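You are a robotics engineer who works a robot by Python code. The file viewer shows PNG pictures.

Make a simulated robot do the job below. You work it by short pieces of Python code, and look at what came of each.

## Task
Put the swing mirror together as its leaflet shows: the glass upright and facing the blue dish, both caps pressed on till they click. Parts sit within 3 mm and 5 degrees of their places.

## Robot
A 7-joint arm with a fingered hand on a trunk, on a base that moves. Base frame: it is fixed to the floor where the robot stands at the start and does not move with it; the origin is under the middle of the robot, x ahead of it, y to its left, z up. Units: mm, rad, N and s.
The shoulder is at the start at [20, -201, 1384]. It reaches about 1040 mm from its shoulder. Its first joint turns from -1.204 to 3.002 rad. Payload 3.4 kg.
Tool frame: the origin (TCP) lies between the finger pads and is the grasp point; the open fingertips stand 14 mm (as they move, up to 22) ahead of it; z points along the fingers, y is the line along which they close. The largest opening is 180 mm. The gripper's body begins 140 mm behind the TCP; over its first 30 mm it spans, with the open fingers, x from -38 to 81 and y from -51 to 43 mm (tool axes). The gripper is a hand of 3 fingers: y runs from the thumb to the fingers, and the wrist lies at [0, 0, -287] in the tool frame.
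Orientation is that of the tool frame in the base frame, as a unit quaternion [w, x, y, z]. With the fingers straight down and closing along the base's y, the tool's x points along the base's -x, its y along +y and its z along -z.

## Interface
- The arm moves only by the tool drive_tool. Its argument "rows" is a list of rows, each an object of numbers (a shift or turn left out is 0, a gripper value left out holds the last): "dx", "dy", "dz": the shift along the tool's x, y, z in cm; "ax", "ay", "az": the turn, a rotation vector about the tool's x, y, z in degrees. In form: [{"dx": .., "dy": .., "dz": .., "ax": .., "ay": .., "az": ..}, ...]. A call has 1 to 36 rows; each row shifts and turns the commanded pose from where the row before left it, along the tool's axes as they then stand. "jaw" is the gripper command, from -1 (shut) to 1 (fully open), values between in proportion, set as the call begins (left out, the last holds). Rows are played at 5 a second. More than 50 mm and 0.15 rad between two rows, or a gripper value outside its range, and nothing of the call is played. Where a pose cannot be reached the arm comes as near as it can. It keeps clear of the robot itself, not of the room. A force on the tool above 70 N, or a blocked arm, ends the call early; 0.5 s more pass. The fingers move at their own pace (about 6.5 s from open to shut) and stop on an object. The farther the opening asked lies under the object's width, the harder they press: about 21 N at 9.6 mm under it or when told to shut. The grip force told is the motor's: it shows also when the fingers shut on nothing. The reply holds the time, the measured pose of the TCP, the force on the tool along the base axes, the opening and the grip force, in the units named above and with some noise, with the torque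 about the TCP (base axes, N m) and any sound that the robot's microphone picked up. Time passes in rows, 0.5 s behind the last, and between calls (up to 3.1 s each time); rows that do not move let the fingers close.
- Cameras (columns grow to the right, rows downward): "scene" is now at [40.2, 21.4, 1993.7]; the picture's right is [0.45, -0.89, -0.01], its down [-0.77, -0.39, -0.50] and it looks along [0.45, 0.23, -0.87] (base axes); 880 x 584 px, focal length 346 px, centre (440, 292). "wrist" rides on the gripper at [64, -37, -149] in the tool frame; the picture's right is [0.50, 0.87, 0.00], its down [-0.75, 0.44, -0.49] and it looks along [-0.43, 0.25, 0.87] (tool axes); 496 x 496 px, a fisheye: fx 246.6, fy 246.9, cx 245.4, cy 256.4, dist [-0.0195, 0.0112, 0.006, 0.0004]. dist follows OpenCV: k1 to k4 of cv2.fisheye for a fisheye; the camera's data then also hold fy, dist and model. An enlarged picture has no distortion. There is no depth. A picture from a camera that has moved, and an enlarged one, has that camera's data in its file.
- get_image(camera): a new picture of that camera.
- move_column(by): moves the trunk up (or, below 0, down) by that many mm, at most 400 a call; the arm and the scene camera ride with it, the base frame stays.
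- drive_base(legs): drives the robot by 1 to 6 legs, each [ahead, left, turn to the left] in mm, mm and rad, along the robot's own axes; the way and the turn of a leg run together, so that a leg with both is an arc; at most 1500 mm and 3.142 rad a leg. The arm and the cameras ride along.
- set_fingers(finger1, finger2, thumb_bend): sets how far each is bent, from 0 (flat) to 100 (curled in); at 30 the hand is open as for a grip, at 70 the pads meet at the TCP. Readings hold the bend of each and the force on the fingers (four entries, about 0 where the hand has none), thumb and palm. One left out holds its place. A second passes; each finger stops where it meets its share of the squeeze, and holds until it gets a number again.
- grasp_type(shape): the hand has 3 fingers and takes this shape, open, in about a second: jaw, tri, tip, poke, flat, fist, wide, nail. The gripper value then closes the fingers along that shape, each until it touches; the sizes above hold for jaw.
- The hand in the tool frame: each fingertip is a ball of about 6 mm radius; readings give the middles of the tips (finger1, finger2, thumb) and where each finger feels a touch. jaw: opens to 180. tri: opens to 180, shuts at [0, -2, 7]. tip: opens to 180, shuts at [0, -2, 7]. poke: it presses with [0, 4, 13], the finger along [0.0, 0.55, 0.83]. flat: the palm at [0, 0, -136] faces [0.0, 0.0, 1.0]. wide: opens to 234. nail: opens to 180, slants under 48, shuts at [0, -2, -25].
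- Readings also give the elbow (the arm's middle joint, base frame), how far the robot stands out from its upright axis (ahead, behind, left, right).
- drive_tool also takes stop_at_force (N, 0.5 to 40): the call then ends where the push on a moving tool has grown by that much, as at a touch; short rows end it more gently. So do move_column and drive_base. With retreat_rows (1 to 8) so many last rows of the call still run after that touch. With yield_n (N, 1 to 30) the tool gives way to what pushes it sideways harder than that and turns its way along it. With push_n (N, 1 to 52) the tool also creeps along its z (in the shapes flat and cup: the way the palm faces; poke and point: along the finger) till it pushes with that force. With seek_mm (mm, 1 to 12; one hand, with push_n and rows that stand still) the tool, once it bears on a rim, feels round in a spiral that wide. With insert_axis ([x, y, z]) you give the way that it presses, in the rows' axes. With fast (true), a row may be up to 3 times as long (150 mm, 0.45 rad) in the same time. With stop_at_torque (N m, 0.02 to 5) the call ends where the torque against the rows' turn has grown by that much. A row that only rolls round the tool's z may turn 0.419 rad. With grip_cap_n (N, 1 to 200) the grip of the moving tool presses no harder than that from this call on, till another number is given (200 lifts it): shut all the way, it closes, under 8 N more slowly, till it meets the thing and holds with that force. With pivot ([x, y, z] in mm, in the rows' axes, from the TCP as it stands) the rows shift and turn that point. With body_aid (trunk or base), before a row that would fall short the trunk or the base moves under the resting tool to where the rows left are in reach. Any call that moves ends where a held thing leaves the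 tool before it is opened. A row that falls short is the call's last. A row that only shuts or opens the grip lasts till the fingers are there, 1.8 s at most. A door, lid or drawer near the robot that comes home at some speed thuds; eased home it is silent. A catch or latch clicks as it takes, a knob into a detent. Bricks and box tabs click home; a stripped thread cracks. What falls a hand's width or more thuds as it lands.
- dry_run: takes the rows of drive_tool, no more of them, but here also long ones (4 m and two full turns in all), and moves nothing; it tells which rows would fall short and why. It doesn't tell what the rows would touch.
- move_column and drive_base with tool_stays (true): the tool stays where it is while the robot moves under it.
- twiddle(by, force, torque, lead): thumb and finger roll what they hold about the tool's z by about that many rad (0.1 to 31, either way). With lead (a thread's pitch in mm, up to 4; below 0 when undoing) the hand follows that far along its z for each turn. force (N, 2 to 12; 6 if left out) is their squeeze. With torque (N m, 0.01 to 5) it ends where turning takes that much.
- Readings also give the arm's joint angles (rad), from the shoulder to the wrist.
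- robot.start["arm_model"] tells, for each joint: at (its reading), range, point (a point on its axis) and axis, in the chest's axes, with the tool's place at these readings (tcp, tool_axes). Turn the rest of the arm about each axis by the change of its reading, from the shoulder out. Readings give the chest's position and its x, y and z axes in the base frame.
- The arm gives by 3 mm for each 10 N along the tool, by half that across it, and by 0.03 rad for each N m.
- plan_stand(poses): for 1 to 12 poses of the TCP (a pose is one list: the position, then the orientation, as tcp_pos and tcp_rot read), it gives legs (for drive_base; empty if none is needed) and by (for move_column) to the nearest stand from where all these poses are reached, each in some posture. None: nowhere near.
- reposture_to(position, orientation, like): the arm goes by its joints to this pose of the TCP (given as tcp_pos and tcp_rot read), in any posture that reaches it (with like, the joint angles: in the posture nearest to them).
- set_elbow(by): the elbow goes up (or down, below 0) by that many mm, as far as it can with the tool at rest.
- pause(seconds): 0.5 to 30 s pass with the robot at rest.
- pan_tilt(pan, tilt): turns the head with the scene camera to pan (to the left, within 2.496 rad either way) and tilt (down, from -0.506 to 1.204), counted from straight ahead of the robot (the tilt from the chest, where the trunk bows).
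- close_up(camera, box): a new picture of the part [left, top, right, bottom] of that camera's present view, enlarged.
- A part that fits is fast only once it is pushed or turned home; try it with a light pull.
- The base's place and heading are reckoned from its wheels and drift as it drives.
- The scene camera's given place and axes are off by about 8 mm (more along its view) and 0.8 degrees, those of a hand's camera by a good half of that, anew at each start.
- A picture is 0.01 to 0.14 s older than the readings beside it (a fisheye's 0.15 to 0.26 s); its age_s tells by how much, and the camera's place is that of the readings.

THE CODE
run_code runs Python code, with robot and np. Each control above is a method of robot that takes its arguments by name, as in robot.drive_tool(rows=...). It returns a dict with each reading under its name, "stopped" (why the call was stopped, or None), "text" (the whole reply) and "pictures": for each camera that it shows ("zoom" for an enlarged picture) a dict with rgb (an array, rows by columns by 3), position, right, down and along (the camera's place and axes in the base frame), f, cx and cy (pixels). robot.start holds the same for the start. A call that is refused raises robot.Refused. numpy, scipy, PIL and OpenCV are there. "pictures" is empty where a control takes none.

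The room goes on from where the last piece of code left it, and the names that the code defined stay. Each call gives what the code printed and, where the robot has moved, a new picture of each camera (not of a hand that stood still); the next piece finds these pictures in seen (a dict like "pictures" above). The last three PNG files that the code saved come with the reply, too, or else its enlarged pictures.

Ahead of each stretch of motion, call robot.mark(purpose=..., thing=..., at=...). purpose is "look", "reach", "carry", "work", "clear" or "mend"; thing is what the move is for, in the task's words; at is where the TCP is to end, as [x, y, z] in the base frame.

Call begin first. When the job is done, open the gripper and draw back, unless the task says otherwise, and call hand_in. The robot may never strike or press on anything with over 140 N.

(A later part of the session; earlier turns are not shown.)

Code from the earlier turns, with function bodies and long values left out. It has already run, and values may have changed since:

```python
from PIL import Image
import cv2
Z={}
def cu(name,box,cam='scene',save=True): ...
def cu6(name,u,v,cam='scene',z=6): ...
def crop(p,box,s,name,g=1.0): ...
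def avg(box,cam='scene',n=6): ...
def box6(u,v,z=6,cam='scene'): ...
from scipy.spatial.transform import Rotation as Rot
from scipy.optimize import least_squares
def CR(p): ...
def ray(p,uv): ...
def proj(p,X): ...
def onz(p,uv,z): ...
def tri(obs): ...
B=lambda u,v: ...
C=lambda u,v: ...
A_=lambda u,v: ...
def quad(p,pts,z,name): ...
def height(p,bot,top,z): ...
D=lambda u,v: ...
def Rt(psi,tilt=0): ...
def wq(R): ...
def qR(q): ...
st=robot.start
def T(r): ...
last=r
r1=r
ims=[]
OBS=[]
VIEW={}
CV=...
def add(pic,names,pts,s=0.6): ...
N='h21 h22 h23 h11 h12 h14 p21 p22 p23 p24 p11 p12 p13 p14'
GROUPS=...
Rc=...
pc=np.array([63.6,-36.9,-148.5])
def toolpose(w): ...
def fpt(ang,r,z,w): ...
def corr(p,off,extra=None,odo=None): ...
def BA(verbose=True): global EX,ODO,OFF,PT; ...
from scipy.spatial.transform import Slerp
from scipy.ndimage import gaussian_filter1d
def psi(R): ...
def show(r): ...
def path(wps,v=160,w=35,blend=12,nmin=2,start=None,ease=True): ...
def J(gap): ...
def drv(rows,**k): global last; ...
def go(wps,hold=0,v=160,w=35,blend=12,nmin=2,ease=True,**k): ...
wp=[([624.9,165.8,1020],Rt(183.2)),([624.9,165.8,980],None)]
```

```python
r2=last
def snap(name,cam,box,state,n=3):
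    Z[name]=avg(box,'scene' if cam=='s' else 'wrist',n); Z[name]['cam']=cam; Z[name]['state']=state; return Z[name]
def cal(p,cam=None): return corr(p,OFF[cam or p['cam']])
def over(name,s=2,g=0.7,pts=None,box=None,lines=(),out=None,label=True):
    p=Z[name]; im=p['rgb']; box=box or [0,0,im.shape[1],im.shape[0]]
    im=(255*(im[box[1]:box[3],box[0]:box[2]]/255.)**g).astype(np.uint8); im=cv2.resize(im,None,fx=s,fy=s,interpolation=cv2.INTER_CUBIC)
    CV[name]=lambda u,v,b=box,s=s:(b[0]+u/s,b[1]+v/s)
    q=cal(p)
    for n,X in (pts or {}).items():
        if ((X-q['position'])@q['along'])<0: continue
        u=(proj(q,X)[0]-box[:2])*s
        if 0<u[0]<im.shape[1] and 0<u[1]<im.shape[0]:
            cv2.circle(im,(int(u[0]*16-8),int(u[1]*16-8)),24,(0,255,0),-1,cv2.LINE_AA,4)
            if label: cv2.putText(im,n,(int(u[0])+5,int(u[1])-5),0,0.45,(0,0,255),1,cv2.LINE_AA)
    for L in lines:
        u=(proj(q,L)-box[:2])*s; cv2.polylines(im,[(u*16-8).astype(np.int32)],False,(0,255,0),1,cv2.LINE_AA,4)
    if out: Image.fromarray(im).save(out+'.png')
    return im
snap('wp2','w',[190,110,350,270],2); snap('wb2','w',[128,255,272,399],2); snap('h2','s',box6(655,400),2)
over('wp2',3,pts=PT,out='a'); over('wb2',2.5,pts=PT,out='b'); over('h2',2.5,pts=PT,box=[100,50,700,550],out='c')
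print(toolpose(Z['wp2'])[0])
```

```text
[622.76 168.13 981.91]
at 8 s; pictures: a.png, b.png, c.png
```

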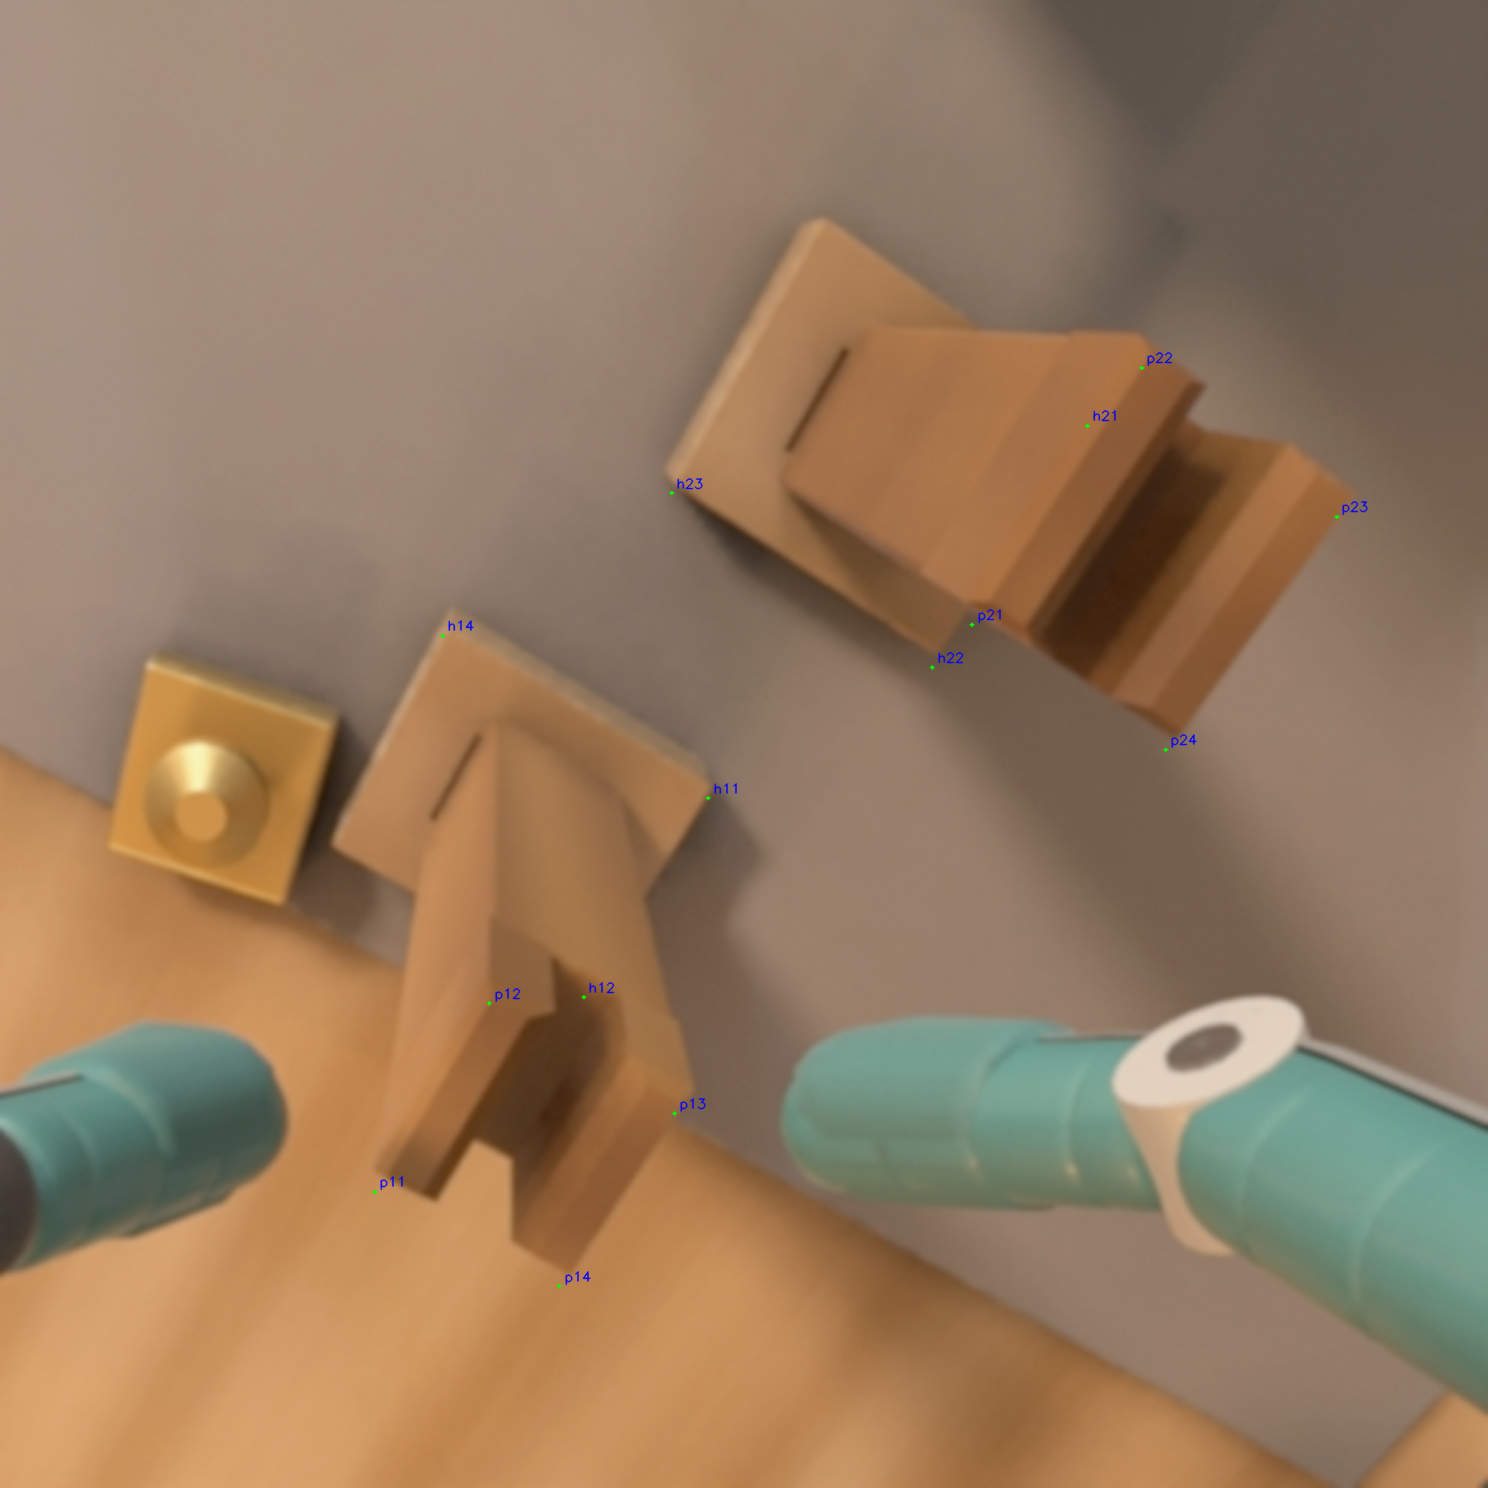

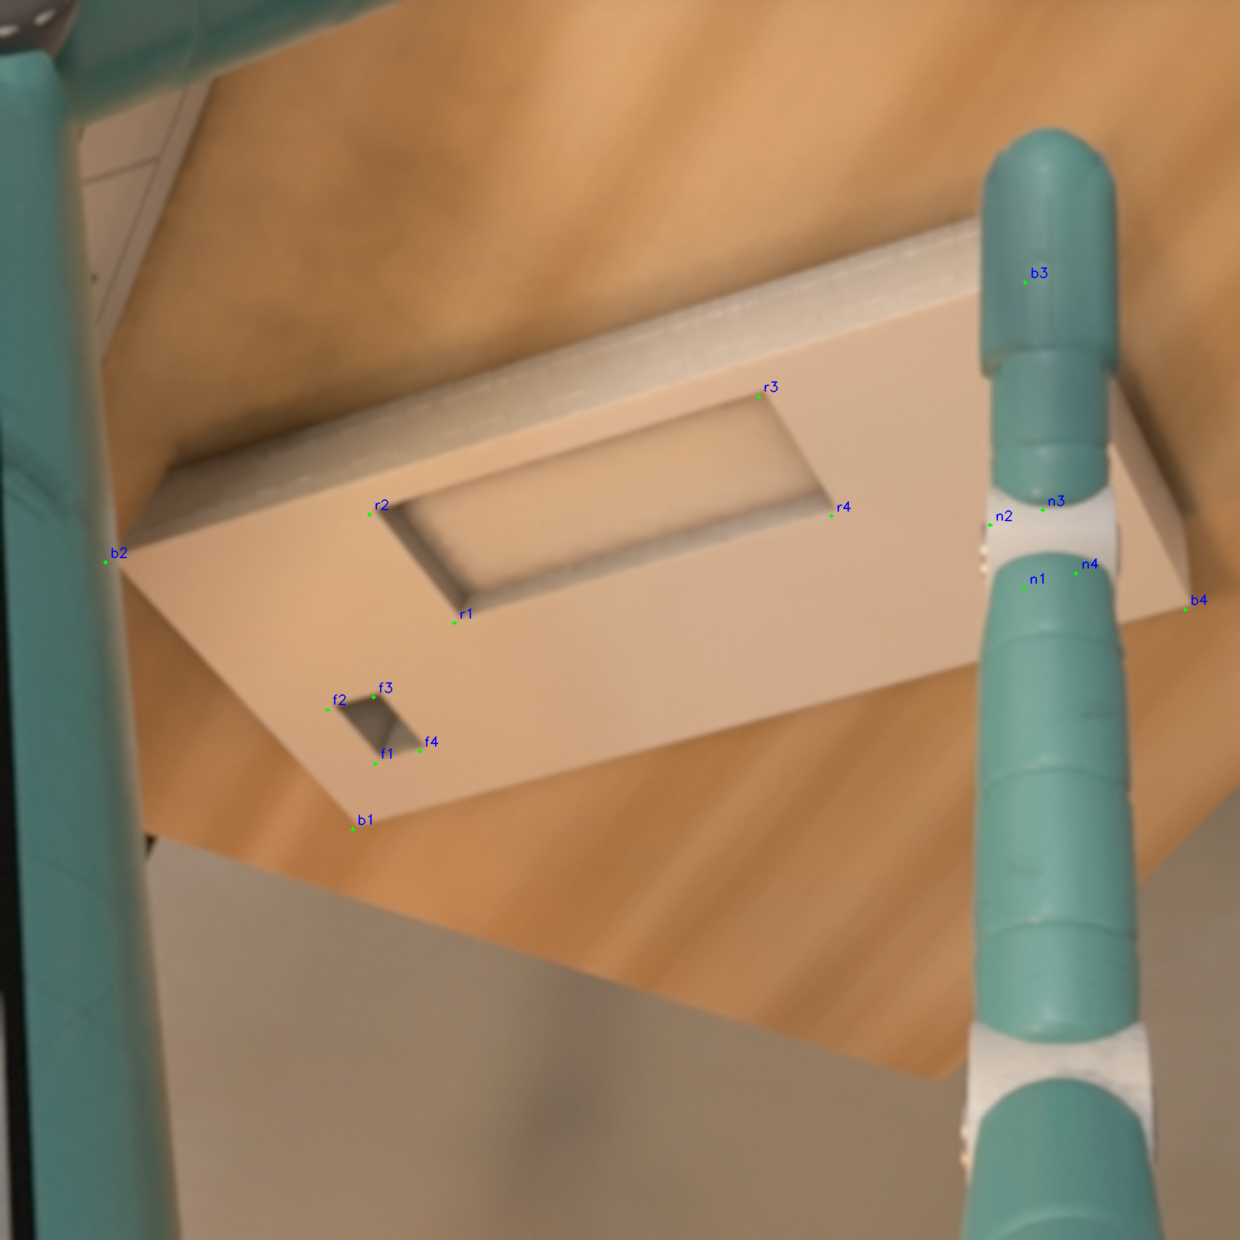

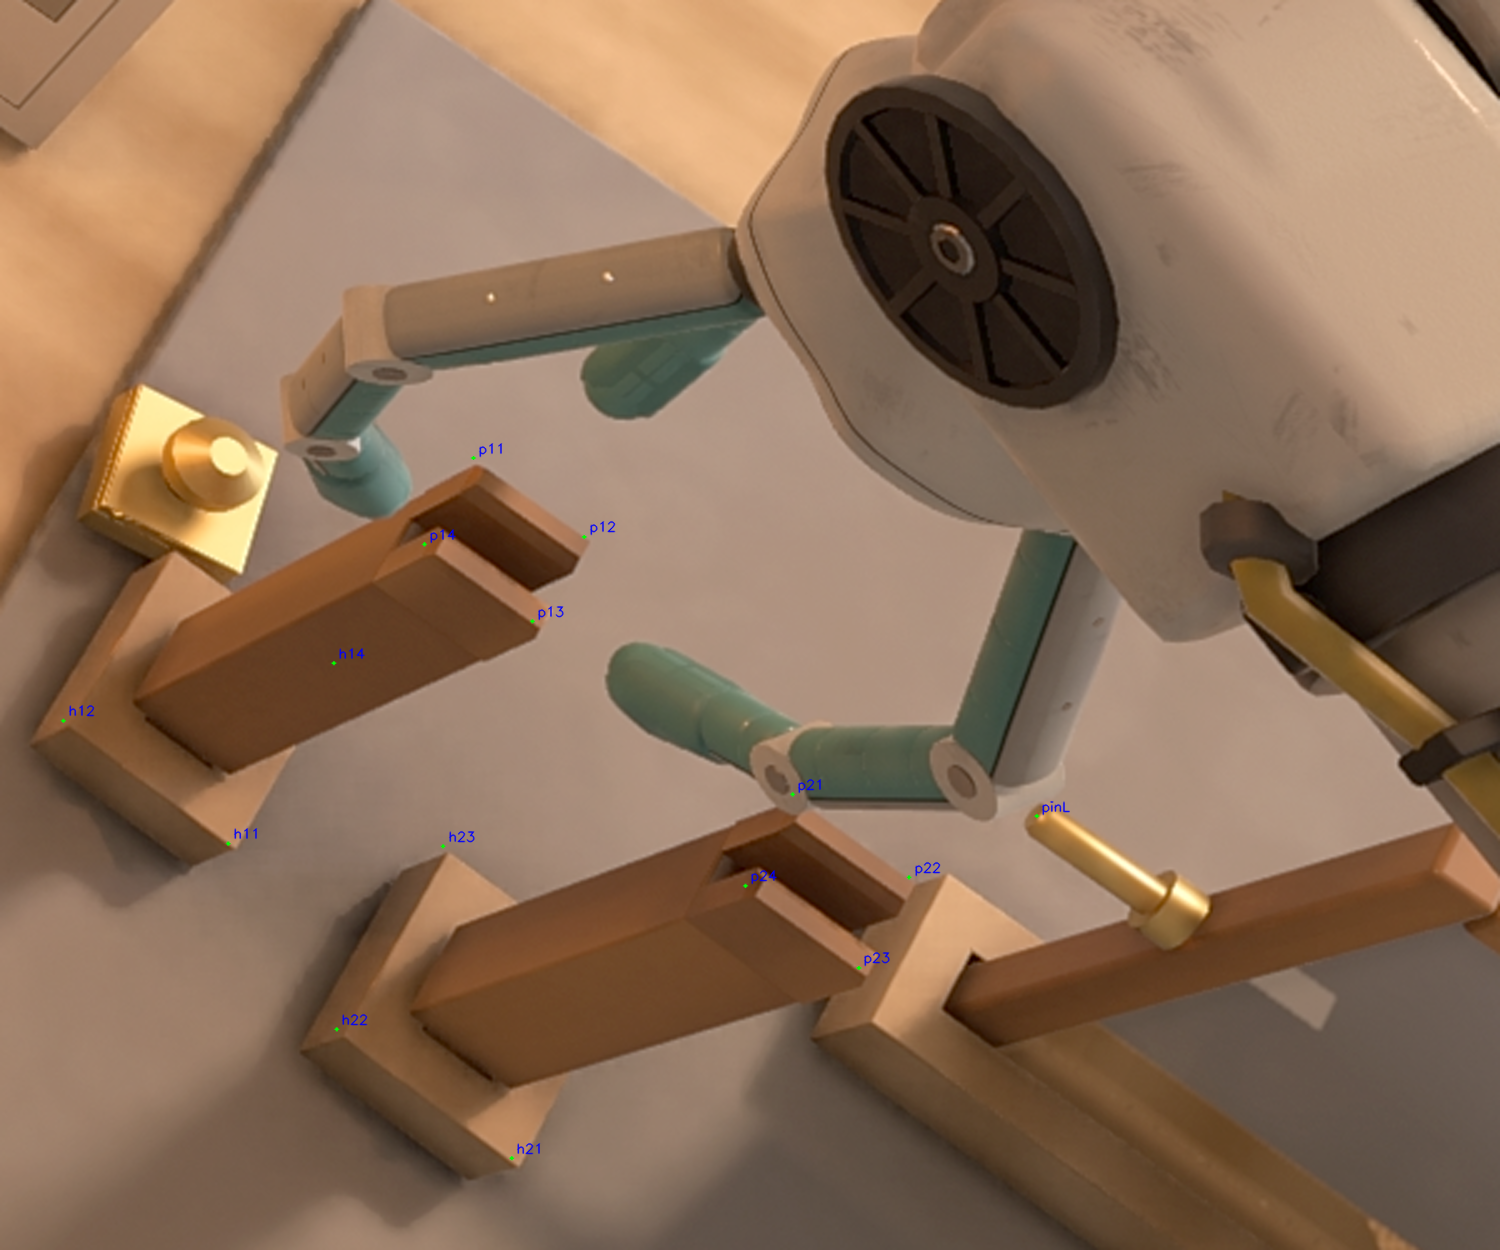

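```python
print(r1['robot x, y, heading'],r2['robot x, y, heading'],Z['parts1']['position'],Z['h2']['position'],Z['parts1']['along']*1000,Z['h2']['along']*1000,r1['chest position'],r2['chest position'])
VIEW.update(wp2=('w',2),wb2=('w',2),h2=('s',2))
add('wp2','h23 h22 h14 h11 p21 p22 p23 p24 p11 p13 p14',[(673,481),(938,655),(450,622),(714,784),(983,604),(1156,343),(1354,493),(1178,734),(383,1172),(690,1092),(571,1274)],1.5)
add('wb2','b1 b2 b4 f1 f2 f3 f4 r1 r2 r3 r4',[(360,826),(114,558),(1191,604),(383,760),(335,706),(381,692),(427,747),(462,618),(377,510),(766,389),(838,510)],0.8)
add('h2','p11 p12 p13 p14 h12 h11 h23 h22 h21 p21 p23 p24 pinL',[(478,465),(590,543),(538,629),(429,551),(68,729),(235,851),(448,853),(341,1037),(518,1166),(798,802),(864,976),(750,893),(1043,823)],0.8)
def BA2(ref,verbose=True):
    global PT,OFF,EX,ODO
    names=sorted({o[0] for o in OBS}); states=sorted(set(VIEW.values())); sid=sorted({s[1] for s in states}-{ref})
    X0=np.array([PT[n] if n in PT else tri([(cal(Z[o[1]],VIEW[o[1]][0]),o[2]) for o in OBS if o[0]==n])[0] for n in names])
    i1=18;i2=i1+3*len(sid);i3=i2+6*len(states)
    x0=np.r_[OFF['s'],OFF['w'],[76,-81,6.8,92,-33,6.3],np.zeros(i3-i1),X0.ravel()]
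    pics=sorted(VIEW); byp={p:[o for o in OBS if o[1]==p] for p in pics}
    def res(x,show=False):
        off={'s':x[:6],'w':x[6:12]}; h=x[12:18]; od=dict(zip(sid,x[i1:i2].reshape(-1,3))); ex=x[i2:i3].reshape(-1,6); X=x[i3:].reshape(-1,3)
        out=[]
        for p in pics:
            if not byp[p]: continue
            cam=corr(Z[p],off[VIEW[p][0]],ex[states.index(VIEW[p])],od.get(VIEW[p][1]))
            e=(proj(cam,X[[names.index(o[0]) for o in byp[p]]])-[o[2] for o in byp[p]])/np.array([o[3] for o in byp[p]])[:,None]
            out.append(e.ravel())
            if show: print(p,'rms %.2f'%np.sqrt((e**2).mean()),[(o[0],x_.round(1).tolist()) for o,x_ in zip(byp[p],e) if np.abs(x_).max()>2.5],end='; ')
        for g in GROUPS:
            z=X[[names.index(n) for n in g.split()],2]; out.append((z-z.mean())/0.15)
        out+=[x[:3]/10,x[3:6]/[6,6,10],x[6:9]/6,x[9:12]/[3,3,5],(x[i1:i2].reshape(-1,3)/[5,5,5]).ravel(),(ex/[.5,.5,.5,.25,.25,.25]).ravel()]
        Pa,Ra=toolpose(Z['w0']);Pb,Rb=toolpose(Z['wj1']); hc={p:corr(Z[p],off[VIEW[p][0]]) for p in ['wj1','wj2','hand0','wtip0_0','wtip0_1','wtip0_2']}
        def hp(p,pt,uv,s):
            P,R=(Pa,Ra) if VIEW[p][1]==0 else (Pb,Rb)
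            return (proj(hc[p],P+R.apply(pt))[0]-CV[p](*uv))/s
        ho=[hp('wj1',fpt(30,h[0],h[1],-h[2]-.5),(334,435),4),hp('wj1',fpt(30,h[3],h[4],-h[5]-.5),(151,177),3),
            hp('hand0',fpt(150,h[0],h[1],-h[2]-.5),(529,160),1),hp('hand0',fpt(150,h[3],h[4],-h[5]-.5),(378,173),1),
            hp('hand0',fpt(30,h[0],h[1],h[2]+.5),(418,726),1.5),hp('hand0',fpt(30,h[3],h[4],h[5]+.5),(236,831),1.5),
            hp('wj2',fpt(150,h[0]-4,h[1]+6,h[2]),(897,407),2)[:1],hp('wj2',fpt(150,h[0]-4,h[1]+6,-h[2]),(1032,406),2)[:1],
            hp('wj2',fpt(150,h[3]-4,h[4]+5,h[5]),(910,94),2)[:1],hp('wj2',fpt(150,h[3]-4,h[4]+5,-h[5]),(1002,93),2)[:1],
            hp('wtip0_1',fpt(150,96,7,0),(757,246),[2,8]),
            hp('hand0',fpt(30,97,0,0),(163,902),3),hp('hand0',fpt(150,97,0,0),(318,200),3),hp('hand0',fpt(270,97,0,0),(975,852),4),
            hp('wtip0_0',fpt(30,97,0,0),(245,312),10),hp('wtip0_2',fpt(270,97,0,0),(1272,312),10)]
        if show: print('\nhand',np.concatenate(ho))
        return np.concatenate(out+ho)
    s=least_squares(res,x0,loss='soft_l1',f_scale=2,max_nfev=15); x=s.x
    if verbose: res(x,True)
    sd=np.sqrt(np.diag(np.linalg.inv(s.jac.T@s.jac)))
    OFF={'s':x[:6],'w':x[6:12]}; ODO=dict(zip(sid,x[i1:i2].reshape(-1,3))); EX=dict(zip(states,x[i2:i3].reshape(-1,6)))
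    PT=dict(zip(names,x[i3:].reshape(-1,3)))
    print('s',x[:6],sd[:6],'\nw',x[6:12],sd[6:12],'\nodo',ODO,'hand',x[12:18],'sd pt',sd[-3:])
    for g in ['b','f','n','r','d','p1','p2']:
        P=np.array([PT[g+str(i)] for i in (1,2,3,4)]); e=np.roll(P,-1,0)-P
        print(g,P.mean(0),np.linalg.norm(e,axis=1),np.degrees(np.arctan2(e[:,1],e[:,0]))%90)
    for n in ['m1','k1','h21','pinL','pinR']: print(n,PT[n])
BA2(2); print(EX)
def tr(*a): return tri([(cal(Z[n],Z[n].get('cam') or VIEW[n][0]),CV[n](*q)) for n,q in zip(a[::2],a[1::2])])
P,R=toolpose(Z['wp2'])
X,e=tr('wp2',(1203,1047),'h2',(776,774)); x=R.inv().apply(X-P); print('distal joint',x,np.hypot(*x[:2]),e)
print('cap2 knob',tr('wp2',(200,816),'h2',(226,455)))
for a,b in [((109,848),(144,384)),((149,668),(278,452)),((333,729),(243,574)),((284,905),(103,503))]: print('cap2',tr('wp2',a,'h2',b))
q=cal(Z['h2'])
def zat(q,uv,xy):
    o,d=ray(q,uv); t=((np.array(xy[:2])-o[:2])@d[:2])/(d[:2]@d[:2]); return o+t*d
print('slot bottom',zat(q,CV['h2'](375,583),PT['p14']),'shoulder',zat(q,CV['h2'](133,701),PT['p14']))
```

```text
[24.3, 365.0, 0.306] [24.5, 364.5, 0.306] [  53.6  396.4 1993.7] [  54.2  395.7 1994.4] [ 356.8  352.3 -865.2] [ 356.7  352.3 -865.2] [28.5, 358.0, 1383.7] [27.4, 356.7, 1384.2]
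base0 rms 0.56 []; base1 rms 0.42 []; dish0 rms 0.78 []; dish1 rms 0.50 []; h2 rms 0.25 []; parts0 rms 0.44 []; parts1 rms 0.63 []; w0 rms 0.43 []; w0d rms 0.90 []; wb2 rms 0.31 []; wbase1 rms 0.53 []; wcap1 rms 0.31 []; wdish1 rms 0.72 []; wmir1 rms 0.57 []; wp2 rms 0.46 []; wposts1 rms 0.51 []; wtip0_1 rms 0.84 []; 
hand [ 0.5   0.3  -0.26 -0.3  -0.66  0.63 -0.14 -0.39 -0.08 -0.34  0.36 -0.31  0.28 -0.1   0.26 -0.09 -0.42 -0.28  0.56  1.07  0.66  0.22  0.02  0.86
 -0.6   0.12  0.12  0.34]
s [-2.03  5.91 -4.28 -3.65 -0.24 10.68] [1.35 1.38 2.05 2.02 2.08 3.14] 
w [-3.42  2.38 -1.83 -3.37 -3.89 -1.48] [1.02 1.42 1.94 0.39 0.53 0.95] 
odo {0: array([ 0.05, -3.28,  0.97]), 1: array([ 0.  , -3.12,  2.22])} hand [ 76.25 -81.4    6.83  91.88 -33.02   6.3 ] sd pt [0.77 0.96 1.57]
b [554.48 454.3  813.6 ] [119.28 259.23 118.8  258.89] [54.81 54.69 54.64 54.8 ]
f [592.61 549.54 813.59] [24.8  14.84 24.65 14.71] [54.79 54.67 54.5  55.26]
n [477.56 386.6  813.58] [24.91 14.58 24.68 14.7 ] [54.31 54.98 54.58 55.89]
r [577.44 438.09 813.58] [ 43.17 111.08  43.55 111.34] [54.2  54.87 54.55 54.67]
d [444.91 -32.67 811.52] [ 41.25 109.58  41.43 109.4 ] [79.1  78.74 78.85 78.64]
p1 [624.81 164.04 951.54] [23.32 22.02 22.78 22.19] [2.98 2.29 3.41 3.67]
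p2 [609.46  88.18 951.55] [23.26 21.99 22.68 21.92] [3.33 2.27 3.17 3.79]
m1 [393.96 189.41 789.02]
k1 [418.59 264.09 817.29]
h21 [586.08  67.14 812.42]
pinL [680.72  46.7  895.77]
pinR [ 694.54 -170.34  896.76]
{('s', 0): array([-0.41,  0.35, -0.05, -0.04, -0.03, -0.02]), ('s', 1): array([ 0.67, -0.4 ,  0.14,  0.07,  0.1 ,  0.04]), ('s', 2): array([-0.08, -0.11, -0.04,  0.01, -0.04,  0.01]), ('w', 0): array([ 0.16, -0.2 , -0.04,  0.04,  0.02,  0.1 ]), ('w', 1): array([-0.24,  0.15,  0.17, -0.07, -0.11, -0.19]), ('w', 2): array([ 0.03,  0.05, -0.11, -0.01,  0.06,  0.05])}
distal joint [ 49.42  27.94 -12.73] 56.76826855804685 [1.16 1.16]
cap2 knob (array([669.38, 190.22, 824.35]), array([0.19, 0.19]))
cap2 (array([679.94, 208.55, 806.67]), array([0.07, 0.07]))
cap2 (array([687.86, 178.91, 806.22]), array([0.33, 0.33]))
cap2 (array([657.96, 170.65, 806.45]), array([0.21, 0.21]))
cap2 (array([650.13, 200.97, 805.82]), array([0.1, 0.1]))
slot bottom [612.9  174.36 927.32] shoulder [613.18 175.06 813.12]
at 8 s; pictures: none, as the robot has not moved
```

```python
go([([626.3,164.1,960],Rt(183.2)),([626.3,164.1,935],None)],v=50,blend=5,jaw=J(42))
def reg(p,refname,pts=None,half=12):
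    pass
snap('wp3','w',box6(248,250,4,'wrist'),3); snap('h3','s',box6(655,400),3)
P,R=toolpose(Z['wp3']); tp={'t%d'%i:P+R.apply(t) for i,t in enumerate(last['fingertips'])}
over('wp3',2.5,pts={**PT,**tp},out='a'); over('h3',2.5,pts={**PT,**tp},box=[100,150,600,550],out='b');print(P,last['robot x, y, heading'],last['chest position'])
```

```text
t 9.5 pos [626.3 162.1 933.5] psi -176.84 z-axis(mrad) [1.38 1.45] F [-0.8, 0.2, 0.4] M [0.02, 0.02, 0.01] gap 42.5 grip 0.1 ff [0.0, 0.0, 0.1, 0.1, 0.1, 0.0] stopped None
  tips [[23.0, 13.6, 6.3], [-22.7, 13.7, 7.4], [-0.4, -26.2, 7.1]] q [1.232, 1.138, -1.576, 1.885, 1.326, -1.318, -2.114] elbow [377.9, -90.2, 1320.8] trunk [-489.0, 53.0]
   {"joints allow a turn about the tool's z of": [5.061, -0.873]}
[625.11 161.9  934.12] [24.4, 364.5, 0.306] [27.5, 356.6, 1384.2]
at 9 s; pictures: scene, wrist, a.png, b.png
```

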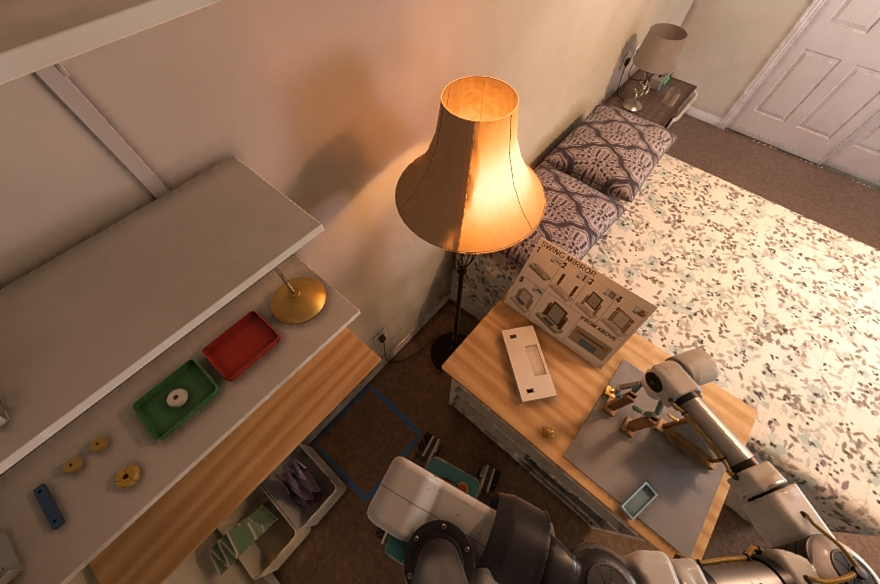

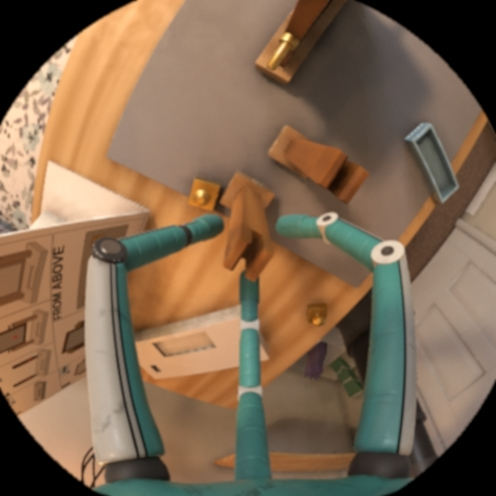

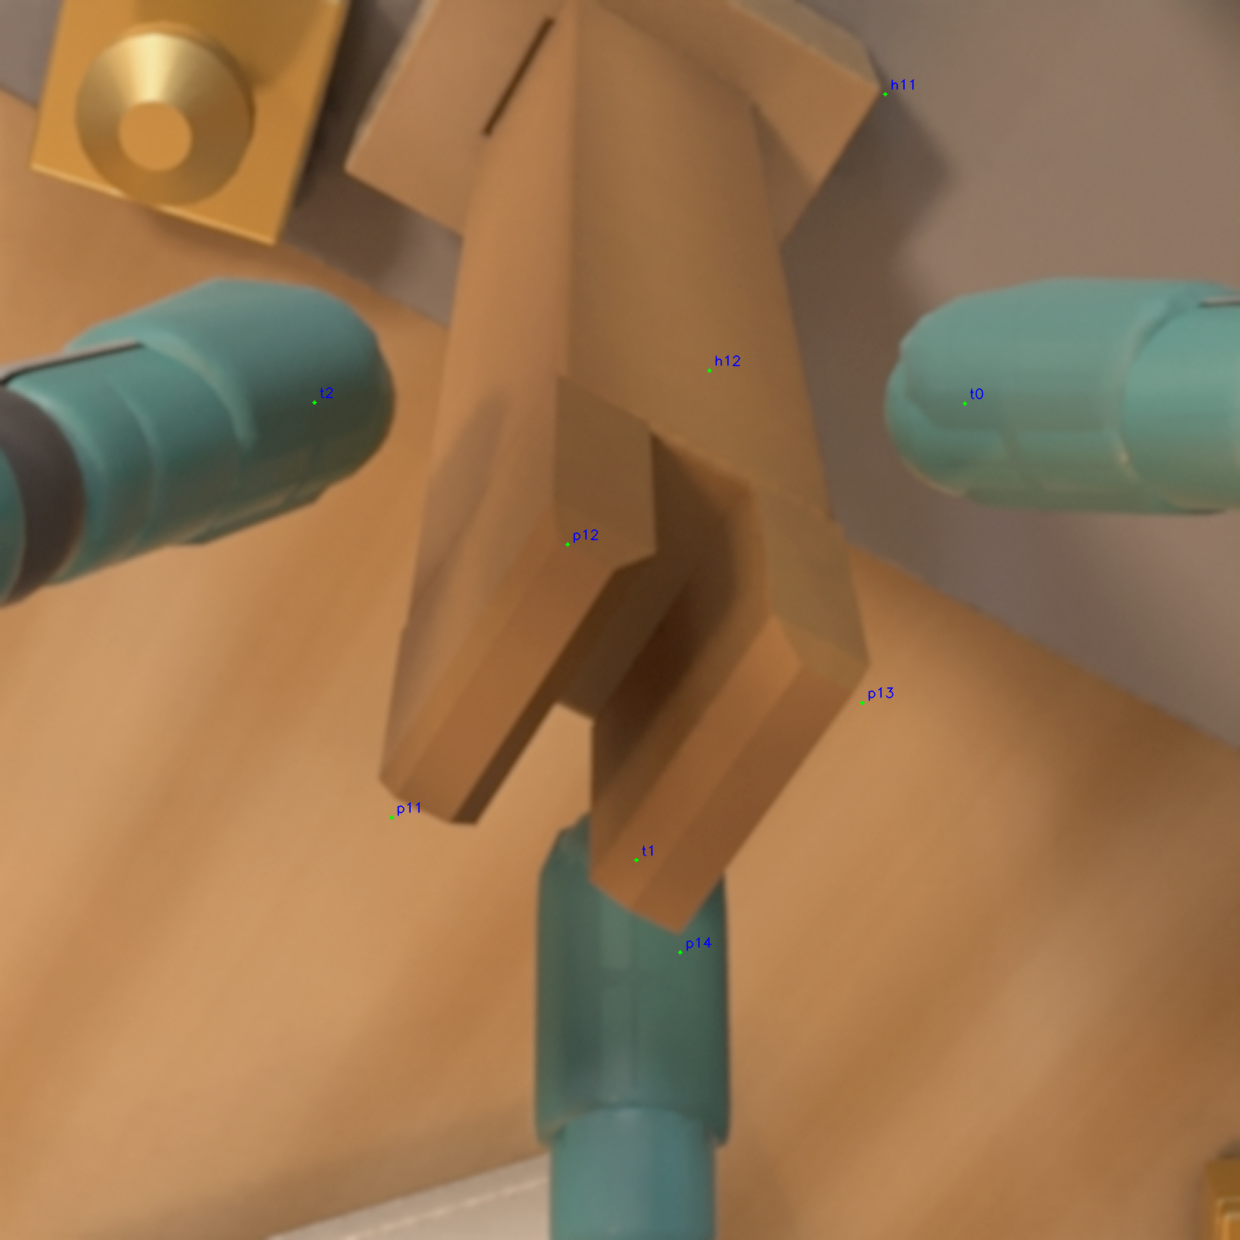

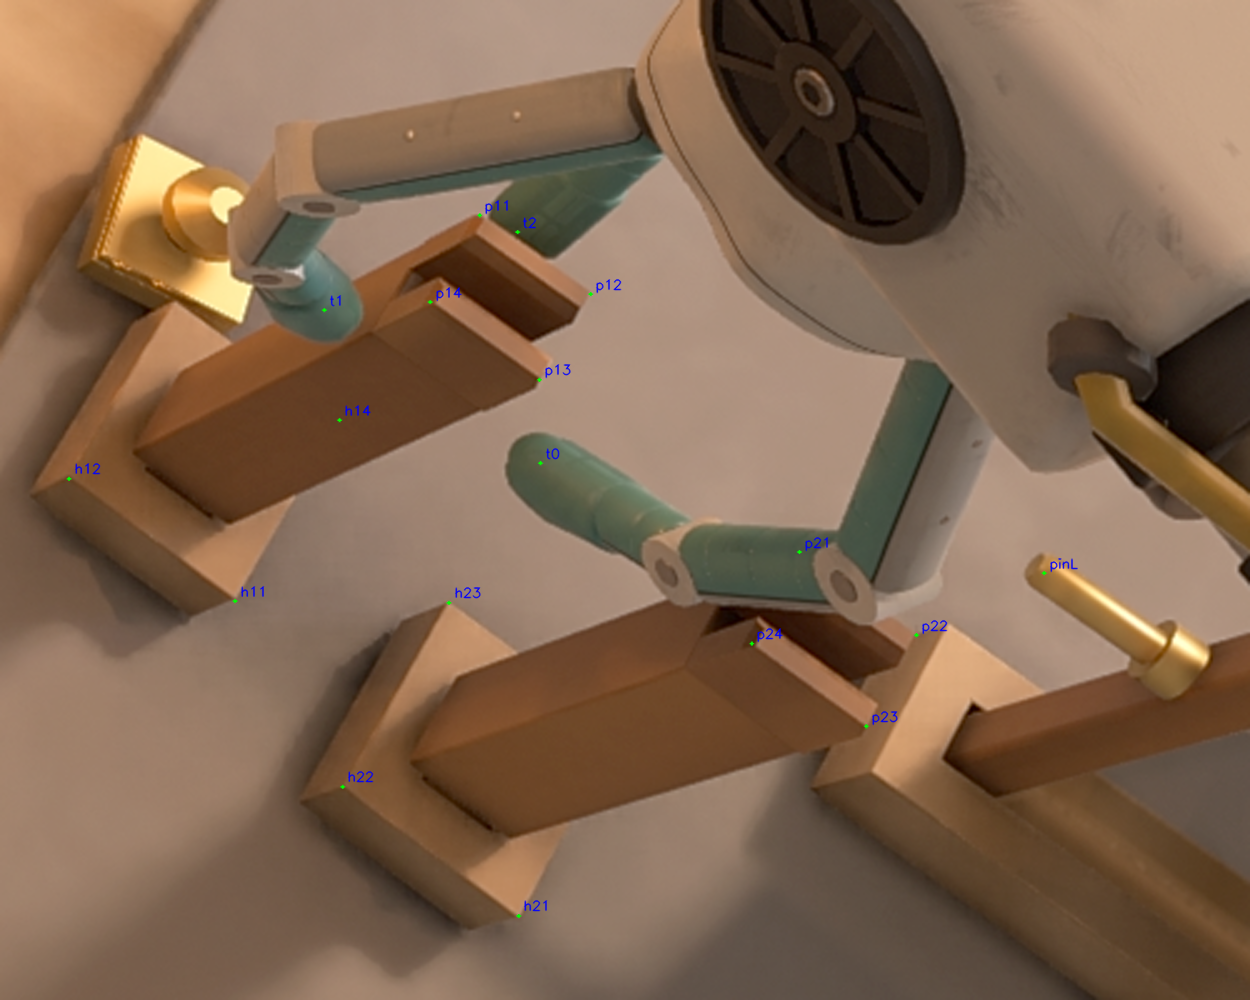

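```python
PT['k2']=np.array([669.38,190.22,824.35]);PT['c21']=np.array([679.94,208.55,806.67]);PT['c24']=np.array([650.13,200.97,805.82])
def locate(obs,rs=1.5,ts=3):
    # obs: list of (picture, 3D point, display uv); one rigid shift of the camera for all
    def res(x):
        o=[(proj(corr(Z[n],OFF[Z[n]['cam']],x),X)[0]-CV[n](*uv))/1.2 for n,X,uv in obs]
        return np.r_[np.concatenate(o),x[:3]/rs,x[3:]/ts]
    s=least_squares(res,np.zeros(6)); print('shift rot(mrad),mm',s.x,'res',s.fun[:-6]); return s.x
x=locate([('wp3',PT[n],q) for n,q in dict(p11=(390,793),p13=(860,680),p14=(678,935),h11=(880,88),k2=(155,136),c21=(30,168),c24=(275,246)).items()])
print(toolpose(Z['wp3'])[0]+x[3:])
```

```text
shift rot(mrad),mm [-0.02 -0.41  0.44 -0.38  0.38  1.9 ] res [ 0.66  0.94 -0.56  0.59 -0.01 -1.53  1.14 -0.66 -0.67 -0.34 -0.57  0.6  -0.01  0.38]
[624.72 162.28 936.02]
at 9 s; pictures: none, as the robot has not moved
```

```python
def rel(d,dpsi=0,**k):
    P,R=T(last); return go([(P+np.array(d,float),Rot.from_rotvec([0,0,np.radians(dpsi)])*R)],**k)
rel([1.6,1.8,0],ease=False,nmin=1)
drv([{'dz':0}]*5,jaw=-1)
def look(state,uv,z=4,sbox=[100,50,700,550],wuv=(248,250),pts=None,lines=()):
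    snap('w','w',box6(*wuv,z,'wrist'),state); snap('s','s',box6(*uv),state)
    Z['w%s'%state+'_']=Z['w'];Z['s%s'%state+'_']=Z['s']
    P,R=toolpose(Z['w']); tp={'t%d'%i:P+R.apply(t) for i,t in enumerate(last['fingertips'])}
    pts={**(PT if pts is None else pts),**tp}
    over('w',2.5,pts=pts,out='a',lines=lines); over('s',2.5,pts=pts,box=sbox,out='b',lines=lines);print('cam-derived tcp',P,psi(R),R.apply([0,0,1000])[:2],last['robot x, y, heading'],last['chest position'],Z['s']['position'])
look(4,(655,400),sbox=[100,150,600,550])
```

```text
t 10.7 pos [627.9 163.4 933.2] psi -176.84 z-axis(mrad) [1.38 1.45] F [-0.3, -0.2, 0.2] M [-0.04, -0.03, -0.03] gap 42.5 grip 0.1 ff [0.0, 0.0, 0.1, 0.0, 0.1, 0.0] stopped None
  tips [[23.0, 13.6, 6.3], [-22.7, 13.7, 7.4], [-0.4, -26.2, 7.1]] q [1.278, 1.134, -1.628, 1.88, 1.342, -1.302, -2.112] elbow [376.7, -88.0, 1323.6] trunk [-489.0, 53.0]
   {"joints allow a turn about the tool's z of": [5.061, -0.873]}
t 13.5 pos [629.  162.2 933.5] psi -176.84 z-axis(mrad) [1.38 1.45] F [2.0, 0.5, 0.1] M [0.0, -0.01, -0.01] gap 12.1 grip 20.6 ff [17.7, 17.7, 0.0, 0.0, 14.9, 0.0] stopped None
  tips [[15.6, 6.2, 5.7], [-14.6, 5.6, 6.2], [0.3, 1.6, 3.8]] q [1.278, 1.133, -1.627, 1.876, 1.342, -1.302, -2.114] elbow [376.7, -88.0, 1323.6] trunk [-489.0, 53.0]
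   {'mean force': [0.78, 0.05, -0.04], 'touch': [[12.3, 6.0, 5.9], [-12.9, 6.6, 6.4], [-0.4, 3.6, 5.5]], "joints allow a turn about the tool's z of": [5.061, -0.873]}
cam-derived tcp [629.55 163.42 933.99] -176.8908749508366 [1.   2.15] [24.5, 364.5, 0.306] [28.6, 357.3, 1382.1] [  55.5  395.6 1992.6]
at 14 s; pictures: scene, wrist, a.png, b.png
```

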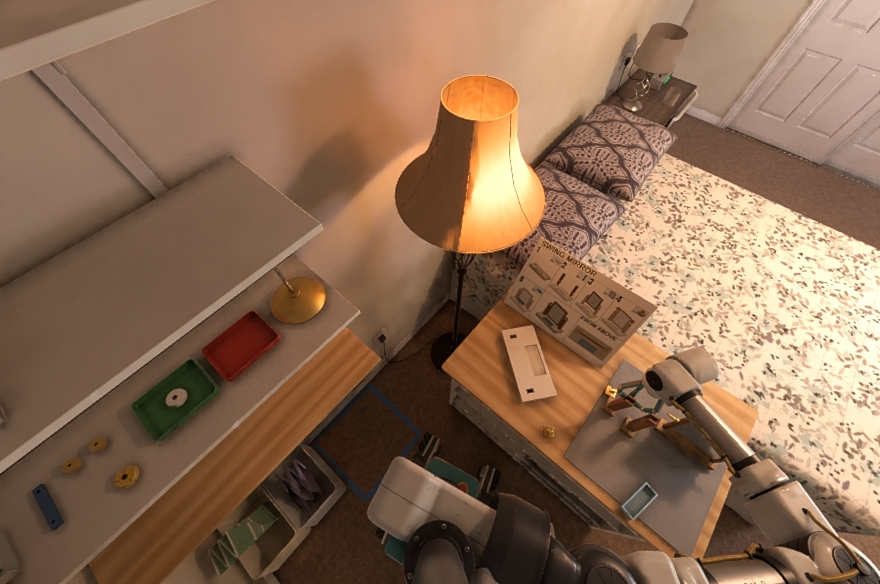

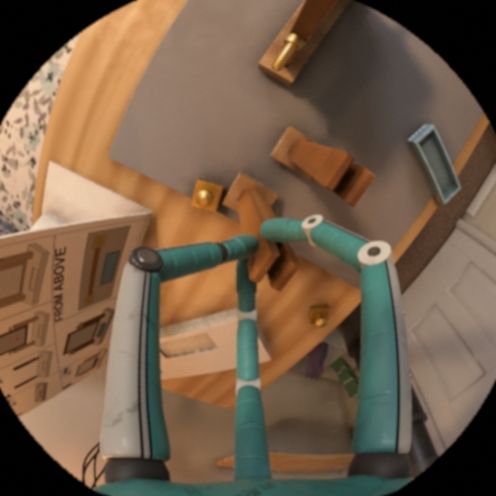

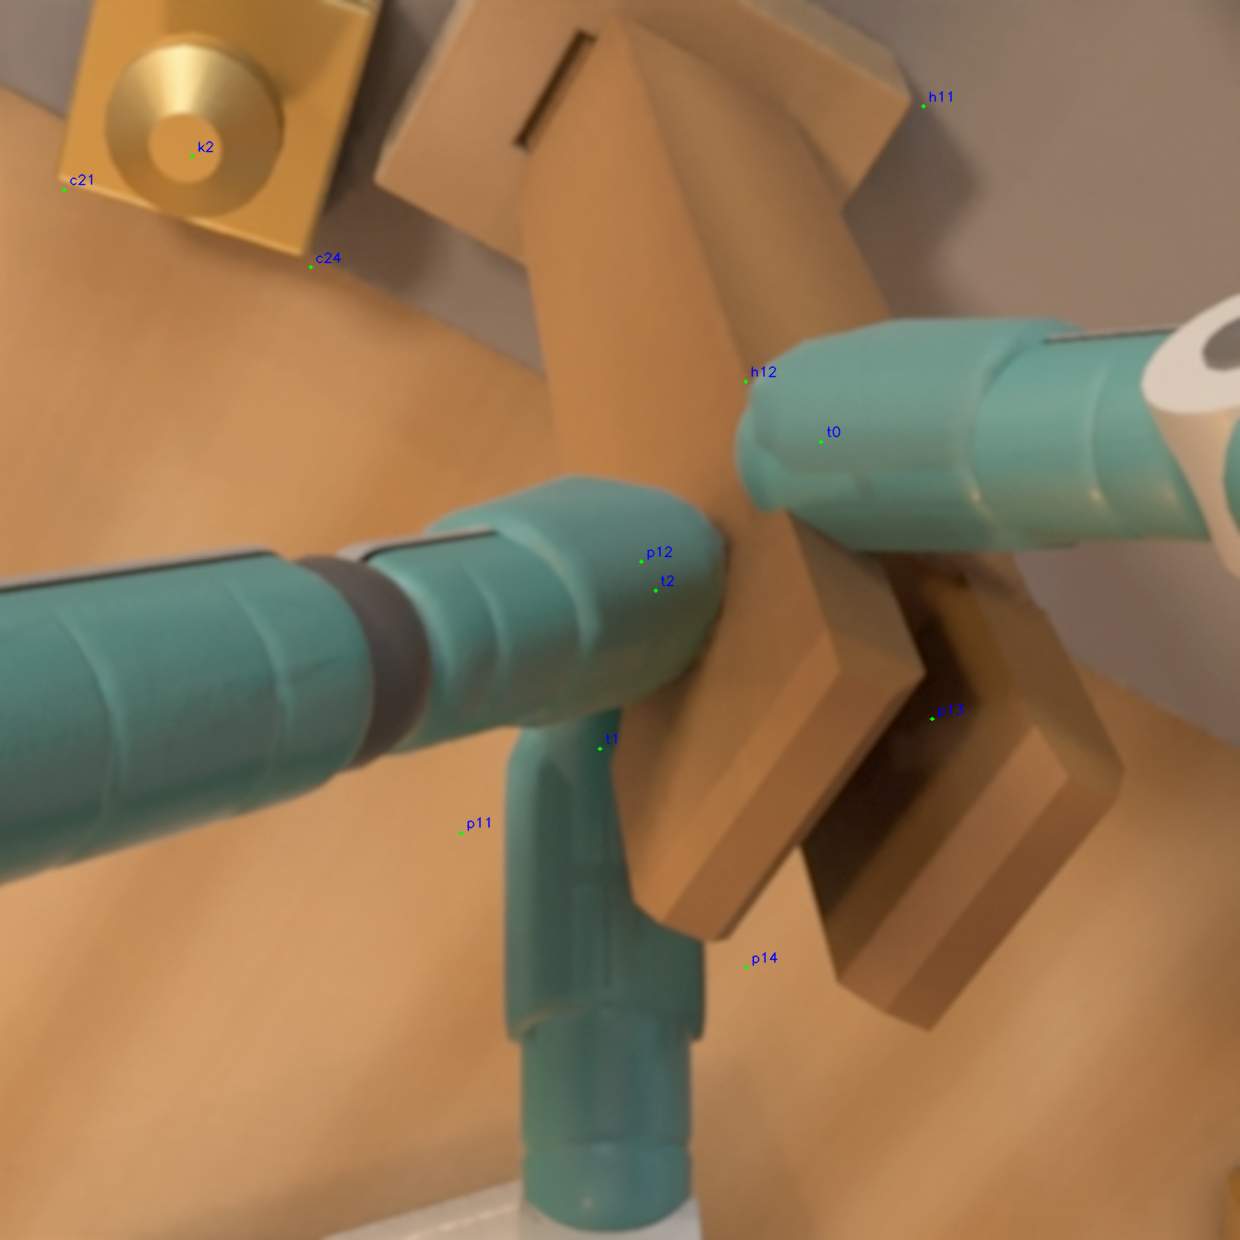

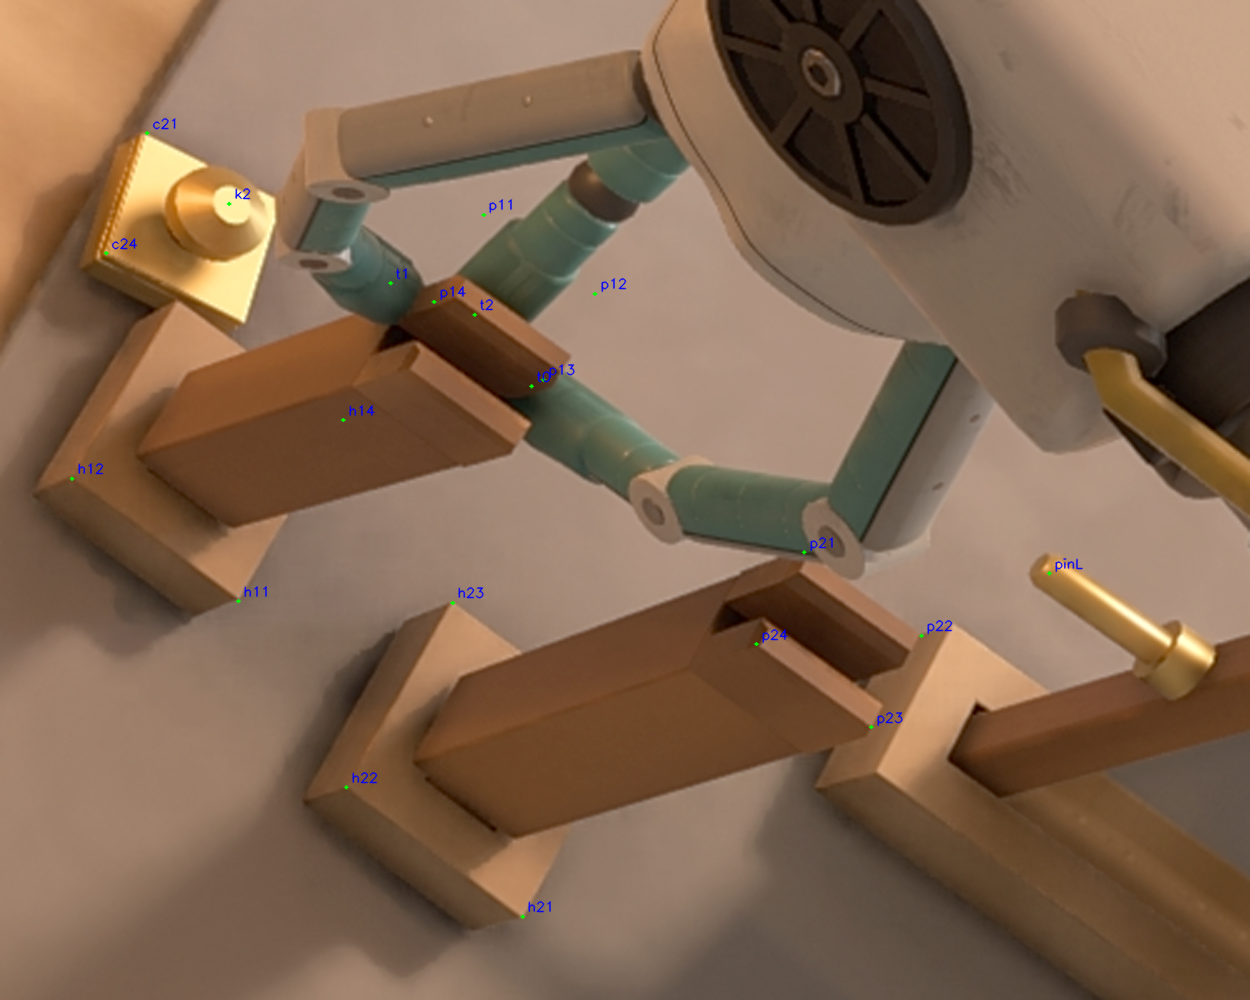

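```python
print(r2['bend'],r2['fingertips'],last['bend'])
def bend(r): return float(70-(r-6)/2.25)
def fing(r1_=None,r2_=None,rt=None):
    global last
    k={n:bend(v) for n,v in zip(['finger1','finger2','thumb_bend'],[r1_,r2_,rt]) if v is not None}
    last=robot.set_fingers(**k); show(last); print('  bend',last['bend'],k,'r',np.hypot(*np.array(last['fingertips'])[:,:2].T))
print(bend(32))
if abs(r2['bend'][0]-bend(32))<1:
    robot.mark(purpose='mend',thing='first post',at=[619,164,939])
    fing(24,24,28.7)
    look(5,(655,400),sbox=[100,150,600,550])
```

```text
[59.0, 59.0, 58.0] [[28.2, 16.0, 6.8], [-28.0, 15.7, 7.8], [-0.3, -31.8, 7.1]] [66.0, 66.0, 73.0]
58.44444444444444
t 14.7 pos [628.4 163.  934.6] psi -176.84 z-axis(mrad) [1.38 1.45] F [0.5, 0.3, -0.1] M [0.03, -0.01, 0.03] gap 32.4 grip 0.0 ff [0.0, 0.1, 0.1, 0.0, 0.0, 0.0] stopped None
  tips [[21.6, 11.8, 7.1], [-21.3, 11.8, 6.7], [-0.1, -31.1, 7.4]] q [1.279, 1.133, -1.627, 1.878, 1.342, -1.304, -2.112] elbow [376.7, -88.0, 1323.6] trunk [-489.0, 53.0]
   {'mean force': [0.55, -0.08, 0.03]}
  bend [62.0, 62.0, 59.0] {'finger1': 62.0, 'finger2': 62.0, 'thumb_bend': 59.91111111111111} r [24.61 24.35 31.1 ]
cam-derived tcp [628.87 162.47 933.89] -176.86819955948792 [1.27 3.92] [24.4, 364.5, 0.306] [29.0, 357.4, 1381.9] [  54.5  395.7 1992.6]
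at 15 s; pictures: scene, wrist, a.png, b.png
```

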